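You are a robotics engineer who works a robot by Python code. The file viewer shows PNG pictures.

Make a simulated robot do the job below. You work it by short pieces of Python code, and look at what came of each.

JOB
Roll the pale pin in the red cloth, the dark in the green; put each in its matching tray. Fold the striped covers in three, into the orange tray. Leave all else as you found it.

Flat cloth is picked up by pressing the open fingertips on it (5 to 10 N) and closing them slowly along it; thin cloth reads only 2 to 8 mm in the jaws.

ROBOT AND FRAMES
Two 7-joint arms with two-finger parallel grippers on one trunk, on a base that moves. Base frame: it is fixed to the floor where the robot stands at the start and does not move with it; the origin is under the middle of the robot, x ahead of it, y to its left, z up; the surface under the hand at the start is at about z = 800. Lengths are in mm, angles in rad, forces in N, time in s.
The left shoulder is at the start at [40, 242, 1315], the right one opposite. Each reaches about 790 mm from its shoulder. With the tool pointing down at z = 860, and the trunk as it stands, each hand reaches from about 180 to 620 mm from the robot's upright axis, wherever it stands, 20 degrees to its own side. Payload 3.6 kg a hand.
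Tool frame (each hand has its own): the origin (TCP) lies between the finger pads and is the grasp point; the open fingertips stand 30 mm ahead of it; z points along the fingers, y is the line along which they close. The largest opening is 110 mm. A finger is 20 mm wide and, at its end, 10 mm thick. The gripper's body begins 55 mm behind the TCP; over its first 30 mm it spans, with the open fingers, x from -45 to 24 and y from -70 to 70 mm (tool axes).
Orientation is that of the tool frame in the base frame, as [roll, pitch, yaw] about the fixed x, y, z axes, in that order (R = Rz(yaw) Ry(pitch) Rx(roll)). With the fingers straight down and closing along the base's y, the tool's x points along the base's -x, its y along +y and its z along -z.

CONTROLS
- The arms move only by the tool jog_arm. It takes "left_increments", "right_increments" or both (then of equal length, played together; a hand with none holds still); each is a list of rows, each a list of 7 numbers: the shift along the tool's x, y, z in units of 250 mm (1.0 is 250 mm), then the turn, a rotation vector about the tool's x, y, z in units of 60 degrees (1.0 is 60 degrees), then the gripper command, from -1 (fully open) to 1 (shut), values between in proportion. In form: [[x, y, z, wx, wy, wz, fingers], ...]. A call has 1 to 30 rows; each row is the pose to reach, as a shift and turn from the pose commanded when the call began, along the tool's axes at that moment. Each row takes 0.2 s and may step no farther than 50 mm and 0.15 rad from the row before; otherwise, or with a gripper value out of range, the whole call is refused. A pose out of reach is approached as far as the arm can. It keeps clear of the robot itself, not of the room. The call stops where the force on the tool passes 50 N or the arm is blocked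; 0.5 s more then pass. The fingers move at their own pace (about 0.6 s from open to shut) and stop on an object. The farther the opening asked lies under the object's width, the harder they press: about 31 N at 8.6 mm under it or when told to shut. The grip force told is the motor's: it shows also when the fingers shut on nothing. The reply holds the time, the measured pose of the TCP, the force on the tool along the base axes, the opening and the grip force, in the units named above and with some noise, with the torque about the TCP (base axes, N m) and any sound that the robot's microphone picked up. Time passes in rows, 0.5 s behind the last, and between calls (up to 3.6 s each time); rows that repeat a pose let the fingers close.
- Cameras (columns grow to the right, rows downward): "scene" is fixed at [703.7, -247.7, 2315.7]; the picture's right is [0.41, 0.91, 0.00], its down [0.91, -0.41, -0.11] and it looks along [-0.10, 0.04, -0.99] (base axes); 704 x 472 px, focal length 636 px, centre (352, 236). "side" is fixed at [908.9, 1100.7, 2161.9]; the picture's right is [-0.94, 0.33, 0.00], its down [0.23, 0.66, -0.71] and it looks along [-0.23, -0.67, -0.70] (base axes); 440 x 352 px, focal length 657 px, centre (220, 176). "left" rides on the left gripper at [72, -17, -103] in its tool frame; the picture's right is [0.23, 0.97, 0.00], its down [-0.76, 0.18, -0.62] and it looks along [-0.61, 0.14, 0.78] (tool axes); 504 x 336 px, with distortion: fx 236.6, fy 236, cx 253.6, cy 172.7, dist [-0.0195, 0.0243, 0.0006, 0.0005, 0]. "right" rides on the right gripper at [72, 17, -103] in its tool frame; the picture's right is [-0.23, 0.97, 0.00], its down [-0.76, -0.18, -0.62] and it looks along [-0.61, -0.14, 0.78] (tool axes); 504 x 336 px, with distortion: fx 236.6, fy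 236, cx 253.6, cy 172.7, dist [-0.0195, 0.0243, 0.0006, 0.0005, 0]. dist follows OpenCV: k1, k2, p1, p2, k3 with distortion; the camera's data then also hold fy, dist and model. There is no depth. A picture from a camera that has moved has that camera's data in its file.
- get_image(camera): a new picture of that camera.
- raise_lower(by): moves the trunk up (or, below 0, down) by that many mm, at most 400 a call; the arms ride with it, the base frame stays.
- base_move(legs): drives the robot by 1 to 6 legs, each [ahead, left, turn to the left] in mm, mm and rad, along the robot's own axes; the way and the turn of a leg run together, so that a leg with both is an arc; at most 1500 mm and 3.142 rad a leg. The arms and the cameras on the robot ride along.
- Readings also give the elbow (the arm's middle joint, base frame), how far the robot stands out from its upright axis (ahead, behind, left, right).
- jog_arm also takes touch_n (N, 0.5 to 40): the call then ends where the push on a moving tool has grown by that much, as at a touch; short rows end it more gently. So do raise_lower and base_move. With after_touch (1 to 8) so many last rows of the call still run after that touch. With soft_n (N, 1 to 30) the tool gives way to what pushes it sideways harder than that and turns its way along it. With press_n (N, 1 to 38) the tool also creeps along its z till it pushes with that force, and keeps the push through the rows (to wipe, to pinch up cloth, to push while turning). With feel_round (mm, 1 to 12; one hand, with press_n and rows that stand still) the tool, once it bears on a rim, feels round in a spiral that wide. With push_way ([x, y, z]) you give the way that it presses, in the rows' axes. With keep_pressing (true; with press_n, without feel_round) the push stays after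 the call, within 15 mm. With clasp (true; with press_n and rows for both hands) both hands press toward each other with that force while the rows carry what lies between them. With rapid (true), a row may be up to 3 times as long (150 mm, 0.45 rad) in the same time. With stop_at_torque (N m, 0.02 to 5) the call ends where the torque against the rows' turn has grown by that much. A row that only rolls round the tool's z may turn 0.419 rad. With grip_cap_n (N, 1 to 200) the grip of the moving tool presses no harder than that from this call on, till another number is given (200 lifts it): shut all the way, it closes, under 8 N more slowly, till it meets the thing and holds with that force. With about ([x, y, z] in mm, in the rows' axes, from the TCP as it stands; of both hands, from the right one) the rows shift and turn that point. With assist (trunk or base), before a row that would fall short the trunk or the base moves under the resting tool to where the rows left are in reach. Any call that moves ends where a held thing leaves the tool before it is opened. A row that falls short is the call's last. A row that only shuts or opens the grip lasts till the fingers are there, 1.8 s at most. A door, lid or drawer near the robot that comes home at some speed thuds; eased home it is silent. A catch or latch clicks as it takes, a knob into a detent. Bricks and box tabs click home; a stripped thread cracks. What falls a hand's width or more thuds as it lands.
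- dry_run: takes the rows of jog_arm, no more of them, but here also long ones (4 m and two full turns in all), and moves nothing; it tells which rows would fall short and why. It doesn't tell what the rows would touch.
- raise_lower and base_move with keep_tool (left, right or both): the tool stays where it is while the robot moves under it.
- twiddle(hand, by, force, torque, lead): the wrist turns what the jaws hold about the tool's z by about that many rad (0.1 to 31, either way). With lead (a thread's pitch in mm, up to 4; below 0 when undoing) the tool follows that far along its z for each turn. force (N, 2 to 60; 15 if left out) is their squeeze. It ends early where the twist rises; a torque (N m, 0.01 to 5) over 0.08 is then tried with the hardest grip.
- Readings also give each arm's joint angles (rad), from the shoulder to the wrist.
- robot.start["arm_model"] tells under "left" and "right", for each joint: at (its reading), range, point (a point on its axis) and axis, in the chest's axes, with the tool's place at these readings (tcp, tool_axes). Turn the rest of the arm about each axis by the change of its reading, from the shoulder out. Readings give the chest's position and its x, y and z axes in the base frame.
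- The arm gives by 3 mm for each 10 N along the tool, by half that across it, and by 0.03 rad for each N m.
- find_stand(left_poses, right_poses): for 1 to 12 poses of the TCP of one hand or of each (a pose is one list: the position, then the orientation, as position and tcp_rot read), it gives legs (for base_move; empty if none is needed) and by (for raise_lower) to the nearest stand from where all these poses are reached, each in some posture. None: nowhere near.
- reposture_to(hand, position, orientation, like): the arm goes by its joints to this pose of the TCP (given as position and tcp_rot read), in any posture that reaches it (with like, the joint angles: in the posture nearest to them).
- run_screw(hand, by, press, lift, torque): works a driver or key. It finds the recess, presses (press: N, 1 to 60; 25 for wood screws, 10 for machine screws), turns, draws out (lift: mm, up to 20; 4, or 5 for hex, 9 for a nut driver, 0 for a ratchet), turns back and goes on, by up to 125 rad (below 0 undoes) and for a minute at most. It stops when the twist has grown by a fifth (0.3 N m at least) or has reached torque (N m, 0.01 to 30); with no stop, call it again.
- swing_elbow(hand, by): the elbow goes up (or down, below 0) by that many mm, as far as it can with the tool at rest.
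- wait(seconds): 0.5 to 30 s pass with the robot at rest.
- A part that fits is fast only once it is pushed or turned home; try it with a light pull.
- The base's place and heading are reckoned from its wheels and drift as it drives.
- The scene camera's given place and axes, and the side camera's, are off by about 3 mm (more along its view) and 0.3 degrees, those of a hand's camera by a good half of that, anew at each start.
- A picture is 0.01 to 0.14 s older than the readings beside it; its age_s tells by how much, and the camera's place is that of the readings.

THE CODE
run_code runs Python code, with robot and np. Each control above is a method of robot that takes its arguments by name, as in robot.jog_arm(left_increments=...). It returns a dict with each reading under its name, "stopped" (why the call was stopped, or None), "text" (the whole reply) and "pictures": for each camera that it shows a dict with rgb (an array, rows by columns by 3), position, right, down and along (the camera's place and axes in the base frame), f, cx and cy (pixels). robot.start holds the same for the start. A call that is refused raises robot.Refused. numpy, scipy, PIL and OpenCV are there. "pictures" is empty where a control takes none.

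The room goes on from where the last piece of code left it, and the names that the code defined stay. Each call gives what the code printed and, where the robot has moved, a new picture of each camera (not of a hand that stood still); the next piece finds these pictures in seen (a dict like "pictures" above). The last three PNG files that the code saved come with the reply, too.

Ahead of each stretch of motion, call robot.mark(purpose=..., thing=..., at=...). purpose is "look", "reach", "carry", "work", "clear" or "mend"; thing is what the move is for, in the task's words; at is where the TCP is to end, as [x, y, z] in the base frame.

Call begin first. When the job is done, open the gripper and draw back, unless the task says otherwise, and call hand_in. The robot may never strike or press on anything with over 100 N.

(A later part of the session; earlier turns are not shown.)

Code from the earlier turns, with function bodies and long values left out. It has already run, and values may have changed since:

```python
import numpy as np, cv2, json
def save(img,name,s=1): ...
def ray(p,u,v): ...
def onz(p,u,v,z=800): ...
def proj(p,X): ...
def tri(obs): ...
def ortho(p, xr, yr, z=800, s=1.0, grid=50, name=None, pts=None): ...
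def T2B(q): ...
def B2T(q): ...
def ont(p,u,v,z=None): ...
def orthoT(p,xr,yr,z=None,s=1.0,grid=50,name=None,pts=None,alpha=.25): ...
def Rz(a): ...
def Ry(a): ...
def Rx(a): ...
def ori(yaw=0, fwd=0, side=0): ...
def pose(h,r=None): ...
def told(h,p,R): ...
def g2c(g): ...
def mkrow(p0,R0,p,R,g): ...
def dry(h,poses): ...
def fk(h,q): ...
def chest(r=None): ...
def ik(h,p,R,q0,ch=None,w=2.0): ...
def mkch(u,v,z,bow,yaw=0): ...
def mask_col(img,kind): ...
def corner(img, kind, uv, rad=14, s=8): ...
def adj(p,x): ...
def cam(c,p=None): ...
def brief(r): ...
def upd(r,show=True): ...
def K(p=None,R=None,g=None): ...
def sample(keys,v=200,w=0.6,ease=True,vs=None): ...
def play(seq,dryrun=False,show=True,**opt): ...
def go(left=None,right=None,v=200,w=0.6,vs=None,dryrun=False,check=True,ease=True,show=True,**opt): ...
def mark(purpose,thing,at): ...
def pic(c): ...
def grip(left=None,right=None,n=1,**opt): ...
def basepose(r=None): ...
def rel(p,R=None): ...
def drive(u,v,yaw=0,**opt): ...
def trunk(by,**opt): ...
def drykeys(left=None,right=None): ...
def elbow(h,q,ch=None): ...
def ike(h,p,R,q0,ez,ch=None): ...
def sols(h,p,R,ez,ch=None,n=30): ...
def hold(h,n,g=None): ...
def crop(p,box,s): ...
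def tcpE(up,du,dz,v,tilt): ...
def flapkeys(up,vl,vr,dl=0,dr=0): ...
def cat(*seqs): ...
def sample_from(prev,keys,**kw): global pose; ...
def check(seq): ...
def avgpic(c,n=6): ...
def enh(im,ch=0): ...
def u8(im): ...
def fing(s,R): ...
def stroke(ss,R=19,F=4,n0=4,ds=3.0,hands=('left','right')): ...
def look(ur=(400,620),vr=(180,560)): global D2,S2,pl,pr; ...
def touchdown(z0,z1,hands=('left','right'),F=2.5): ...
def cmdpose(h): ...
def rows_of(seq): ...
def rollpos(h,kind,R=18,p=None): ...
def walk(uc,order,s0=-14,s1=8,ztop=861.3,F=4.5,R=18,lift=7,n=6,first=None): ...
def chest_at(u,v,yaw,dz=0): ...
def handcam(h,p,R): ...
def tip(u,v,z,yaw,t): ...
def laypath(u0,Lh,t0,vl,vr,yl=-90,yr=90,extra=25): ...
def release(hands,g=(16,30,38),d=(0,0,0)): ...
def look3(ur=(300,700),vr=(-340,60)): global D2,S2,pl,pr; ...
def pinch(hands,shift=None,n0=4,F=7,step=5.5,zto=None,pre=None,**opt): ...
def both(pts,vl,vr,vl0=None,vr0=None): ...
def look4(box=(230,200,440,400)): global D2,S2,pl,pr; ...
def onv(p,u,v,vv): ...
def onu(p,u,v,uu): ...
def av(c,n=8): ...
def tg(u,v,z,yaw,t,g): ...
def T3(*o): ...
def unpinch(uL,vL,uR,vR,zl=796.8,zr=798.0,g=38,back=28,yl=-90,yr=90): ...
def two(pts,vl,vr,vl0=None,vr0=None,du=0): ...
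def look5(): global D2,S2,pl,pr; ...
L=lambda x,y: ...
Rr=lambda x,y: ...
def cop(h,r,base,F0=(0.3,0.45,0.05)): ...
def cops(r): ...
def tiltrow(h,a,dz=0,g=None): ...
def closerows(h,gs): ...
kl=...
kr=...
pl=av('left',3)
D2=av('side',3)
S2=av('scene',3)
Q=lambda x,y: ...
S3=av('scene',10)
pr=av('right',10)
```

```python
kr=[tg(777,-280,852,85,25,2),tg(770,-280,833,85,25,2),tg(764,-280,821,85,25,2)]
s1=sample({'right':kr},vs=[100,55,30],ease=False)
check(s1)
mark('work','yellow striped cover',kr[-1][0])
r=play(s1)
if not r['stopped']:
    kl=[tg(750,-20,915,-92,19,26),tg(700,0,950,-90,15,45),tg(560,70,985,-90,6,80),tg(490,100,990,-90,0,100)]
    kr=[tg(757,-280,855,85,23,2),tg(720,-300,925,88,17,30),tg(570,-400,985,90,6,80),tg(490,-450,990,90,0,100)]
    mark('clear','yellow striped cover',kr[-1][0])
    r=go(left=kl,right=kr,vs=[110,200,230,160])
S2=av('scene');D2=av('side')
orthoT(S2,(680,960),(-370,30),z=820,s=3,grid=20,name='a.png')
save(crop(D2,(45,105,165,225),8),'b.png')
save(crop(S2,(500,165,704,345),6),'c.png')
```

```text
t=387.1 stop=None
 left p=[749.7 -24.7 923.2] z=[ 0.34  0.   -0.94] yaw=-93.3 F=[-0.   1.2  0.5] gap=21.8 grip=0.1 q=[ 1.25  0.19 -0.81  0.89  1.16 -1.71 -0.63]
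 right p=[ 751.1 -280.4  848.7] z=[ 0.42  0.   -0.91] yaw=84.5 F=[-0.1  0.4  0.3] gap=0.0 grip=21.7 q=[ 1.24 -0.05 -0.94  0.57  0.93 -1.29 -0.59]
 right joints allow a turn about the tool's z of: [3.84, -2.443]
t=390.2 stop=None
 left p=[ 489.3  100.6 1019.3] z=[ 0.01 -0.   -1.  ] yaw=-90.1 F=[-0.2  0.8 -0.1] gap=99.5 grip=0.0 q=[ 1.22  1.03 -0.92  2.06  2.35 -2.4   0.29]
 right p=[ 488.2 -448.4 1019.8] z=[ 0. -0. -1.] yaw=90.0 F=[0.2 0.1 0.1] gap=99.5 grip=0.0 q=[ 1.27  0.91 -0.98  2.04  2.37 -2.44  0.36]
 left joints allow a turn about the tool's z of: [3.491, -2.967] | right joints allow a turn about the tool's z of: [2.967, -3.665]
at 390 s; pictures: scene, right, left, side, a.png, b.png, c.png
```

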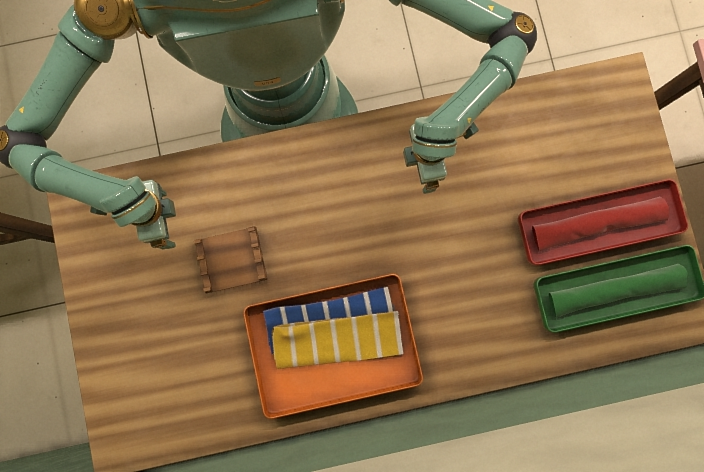

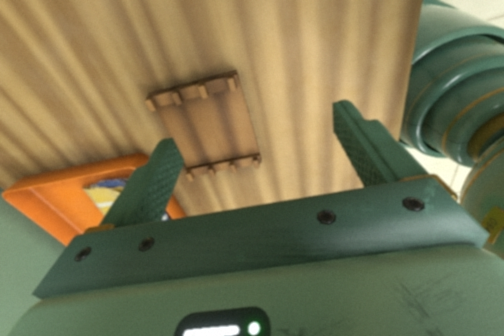

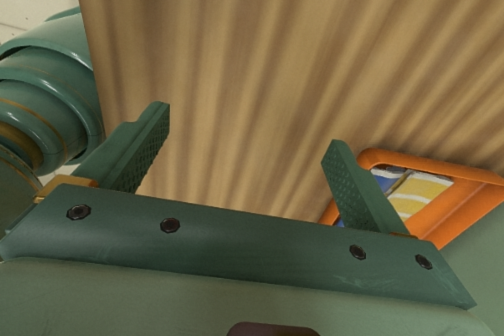

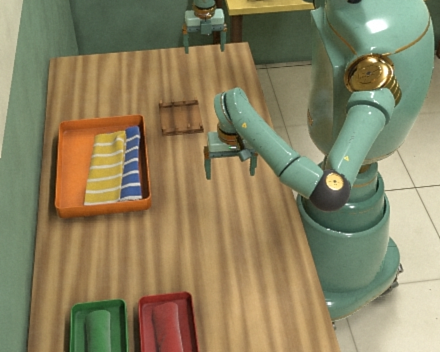

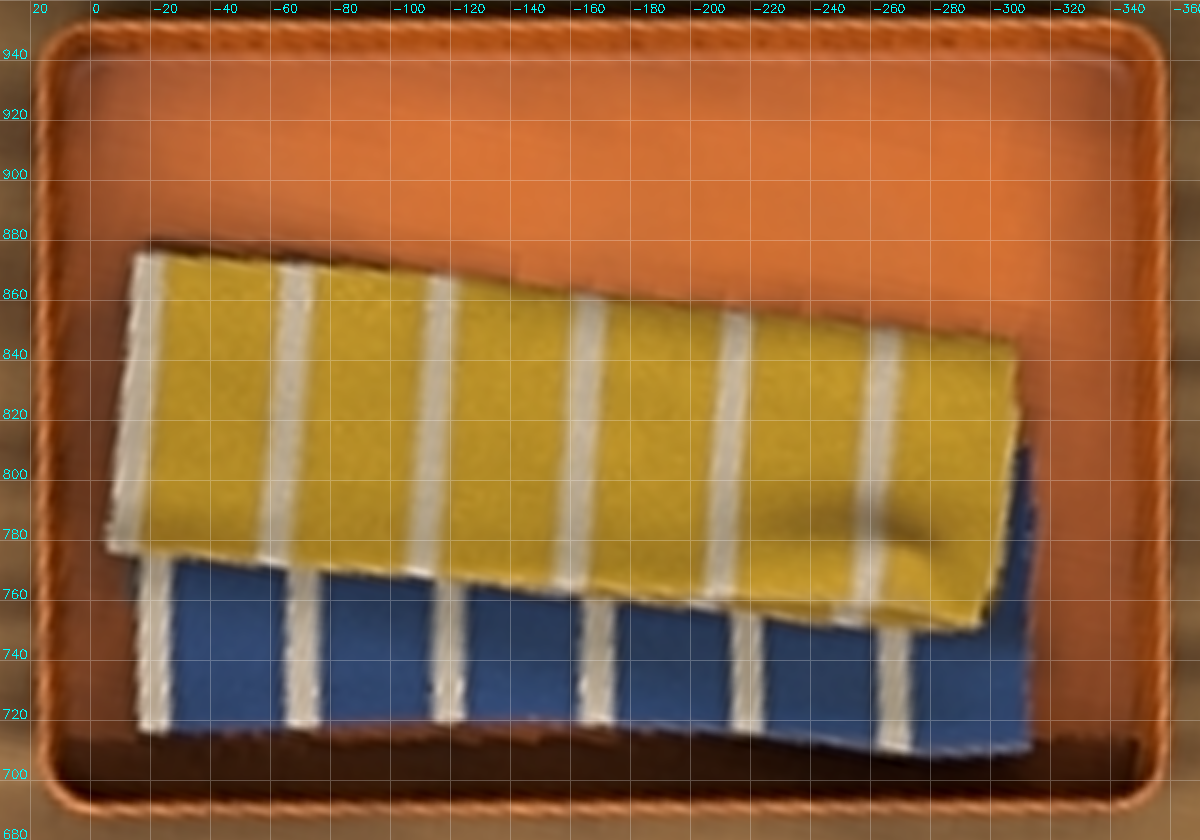

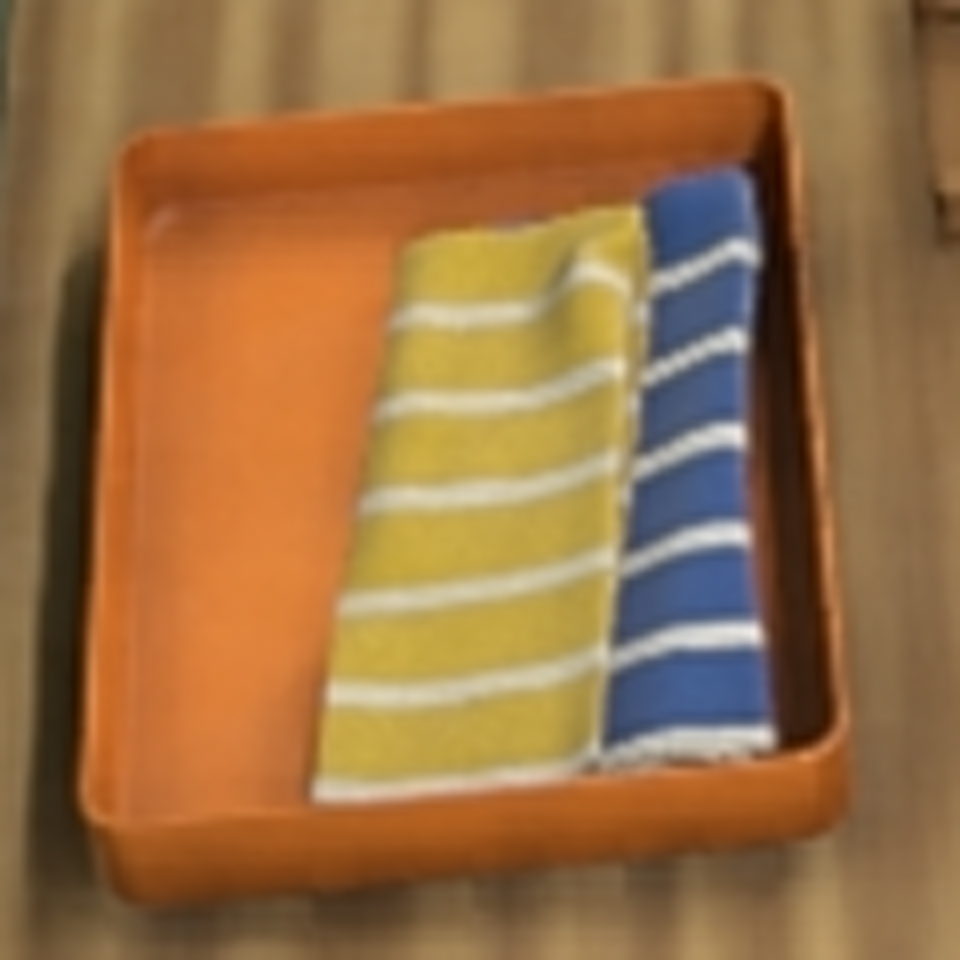

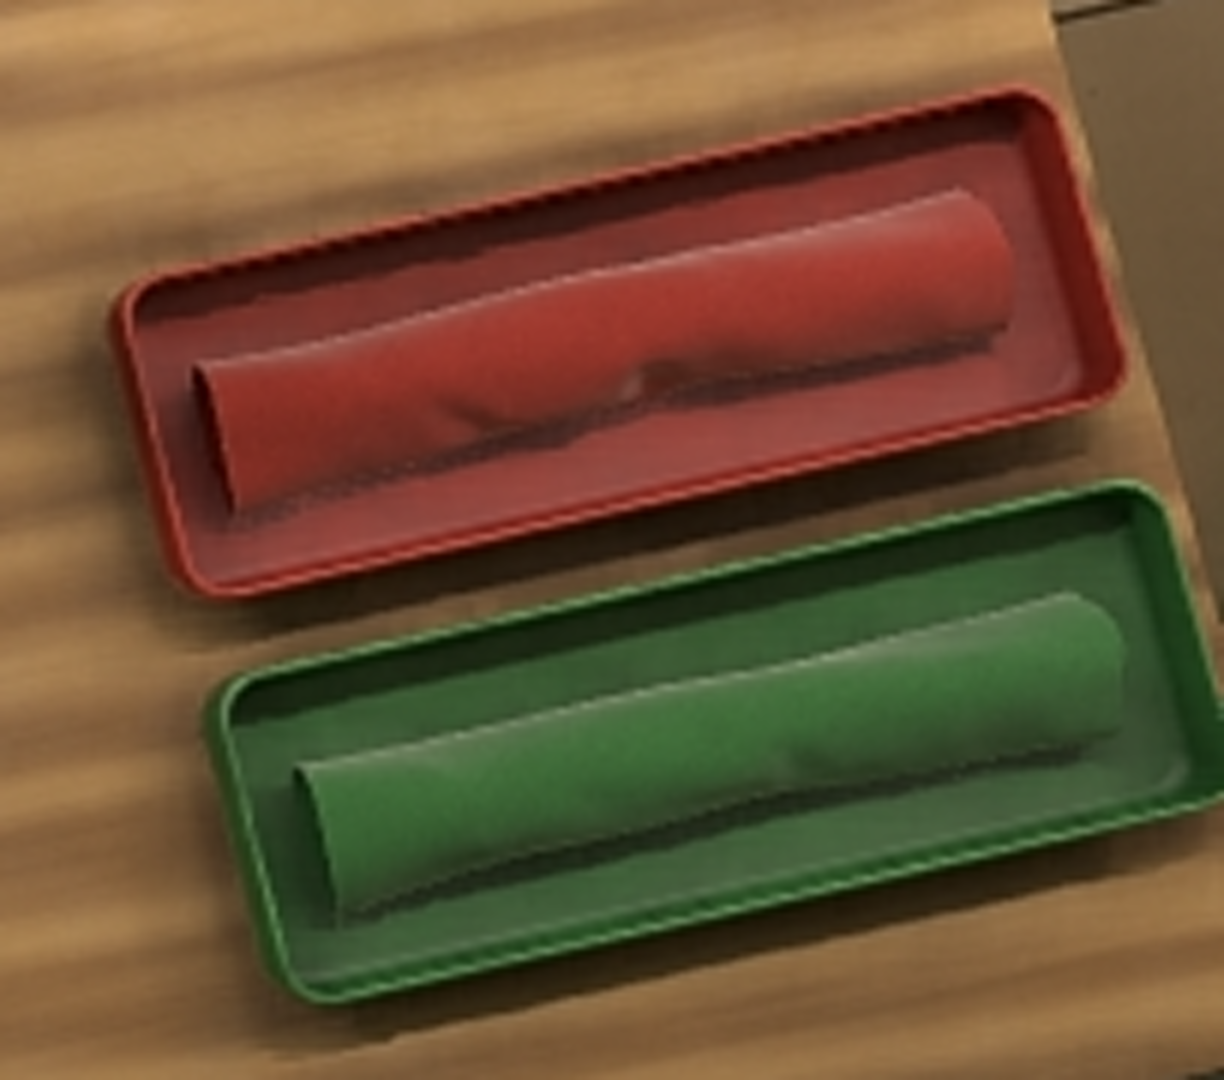

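```python
s0=robot.start['pictures']
save(np.vstack([s0['scene']['rgb'],S2['rgb']]),'a.png',1.5)
save(np.hstack([s0['side']['rgb'],D2['rgb']]),'b.png',2)
```

```text
at 390 s; pictures: a.png, b.png
```

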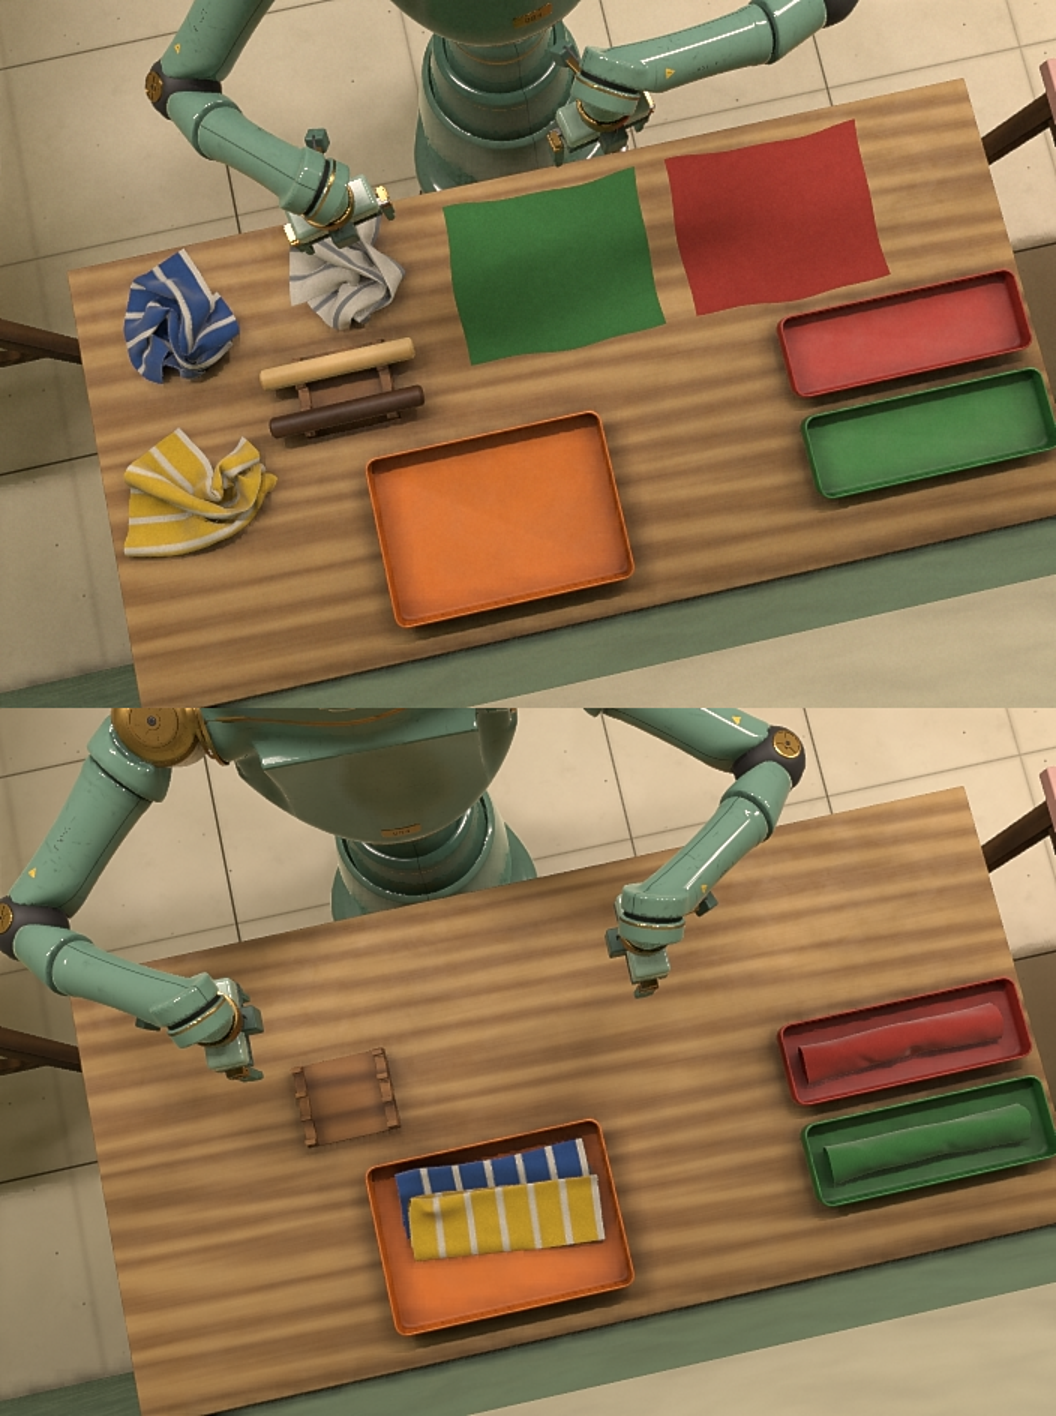

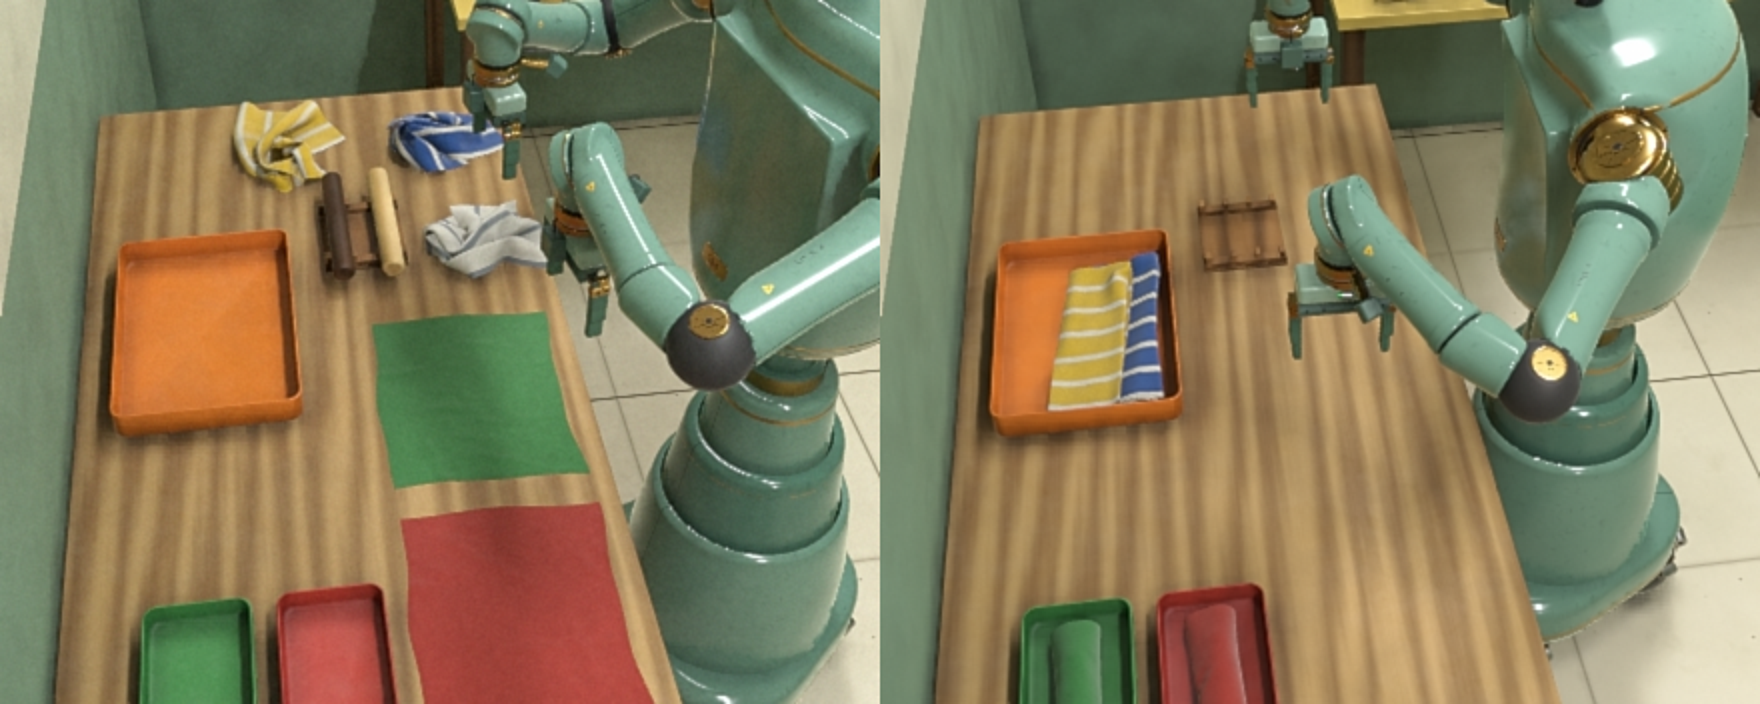

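Request:
hand_in()

```text
Handed in.
```

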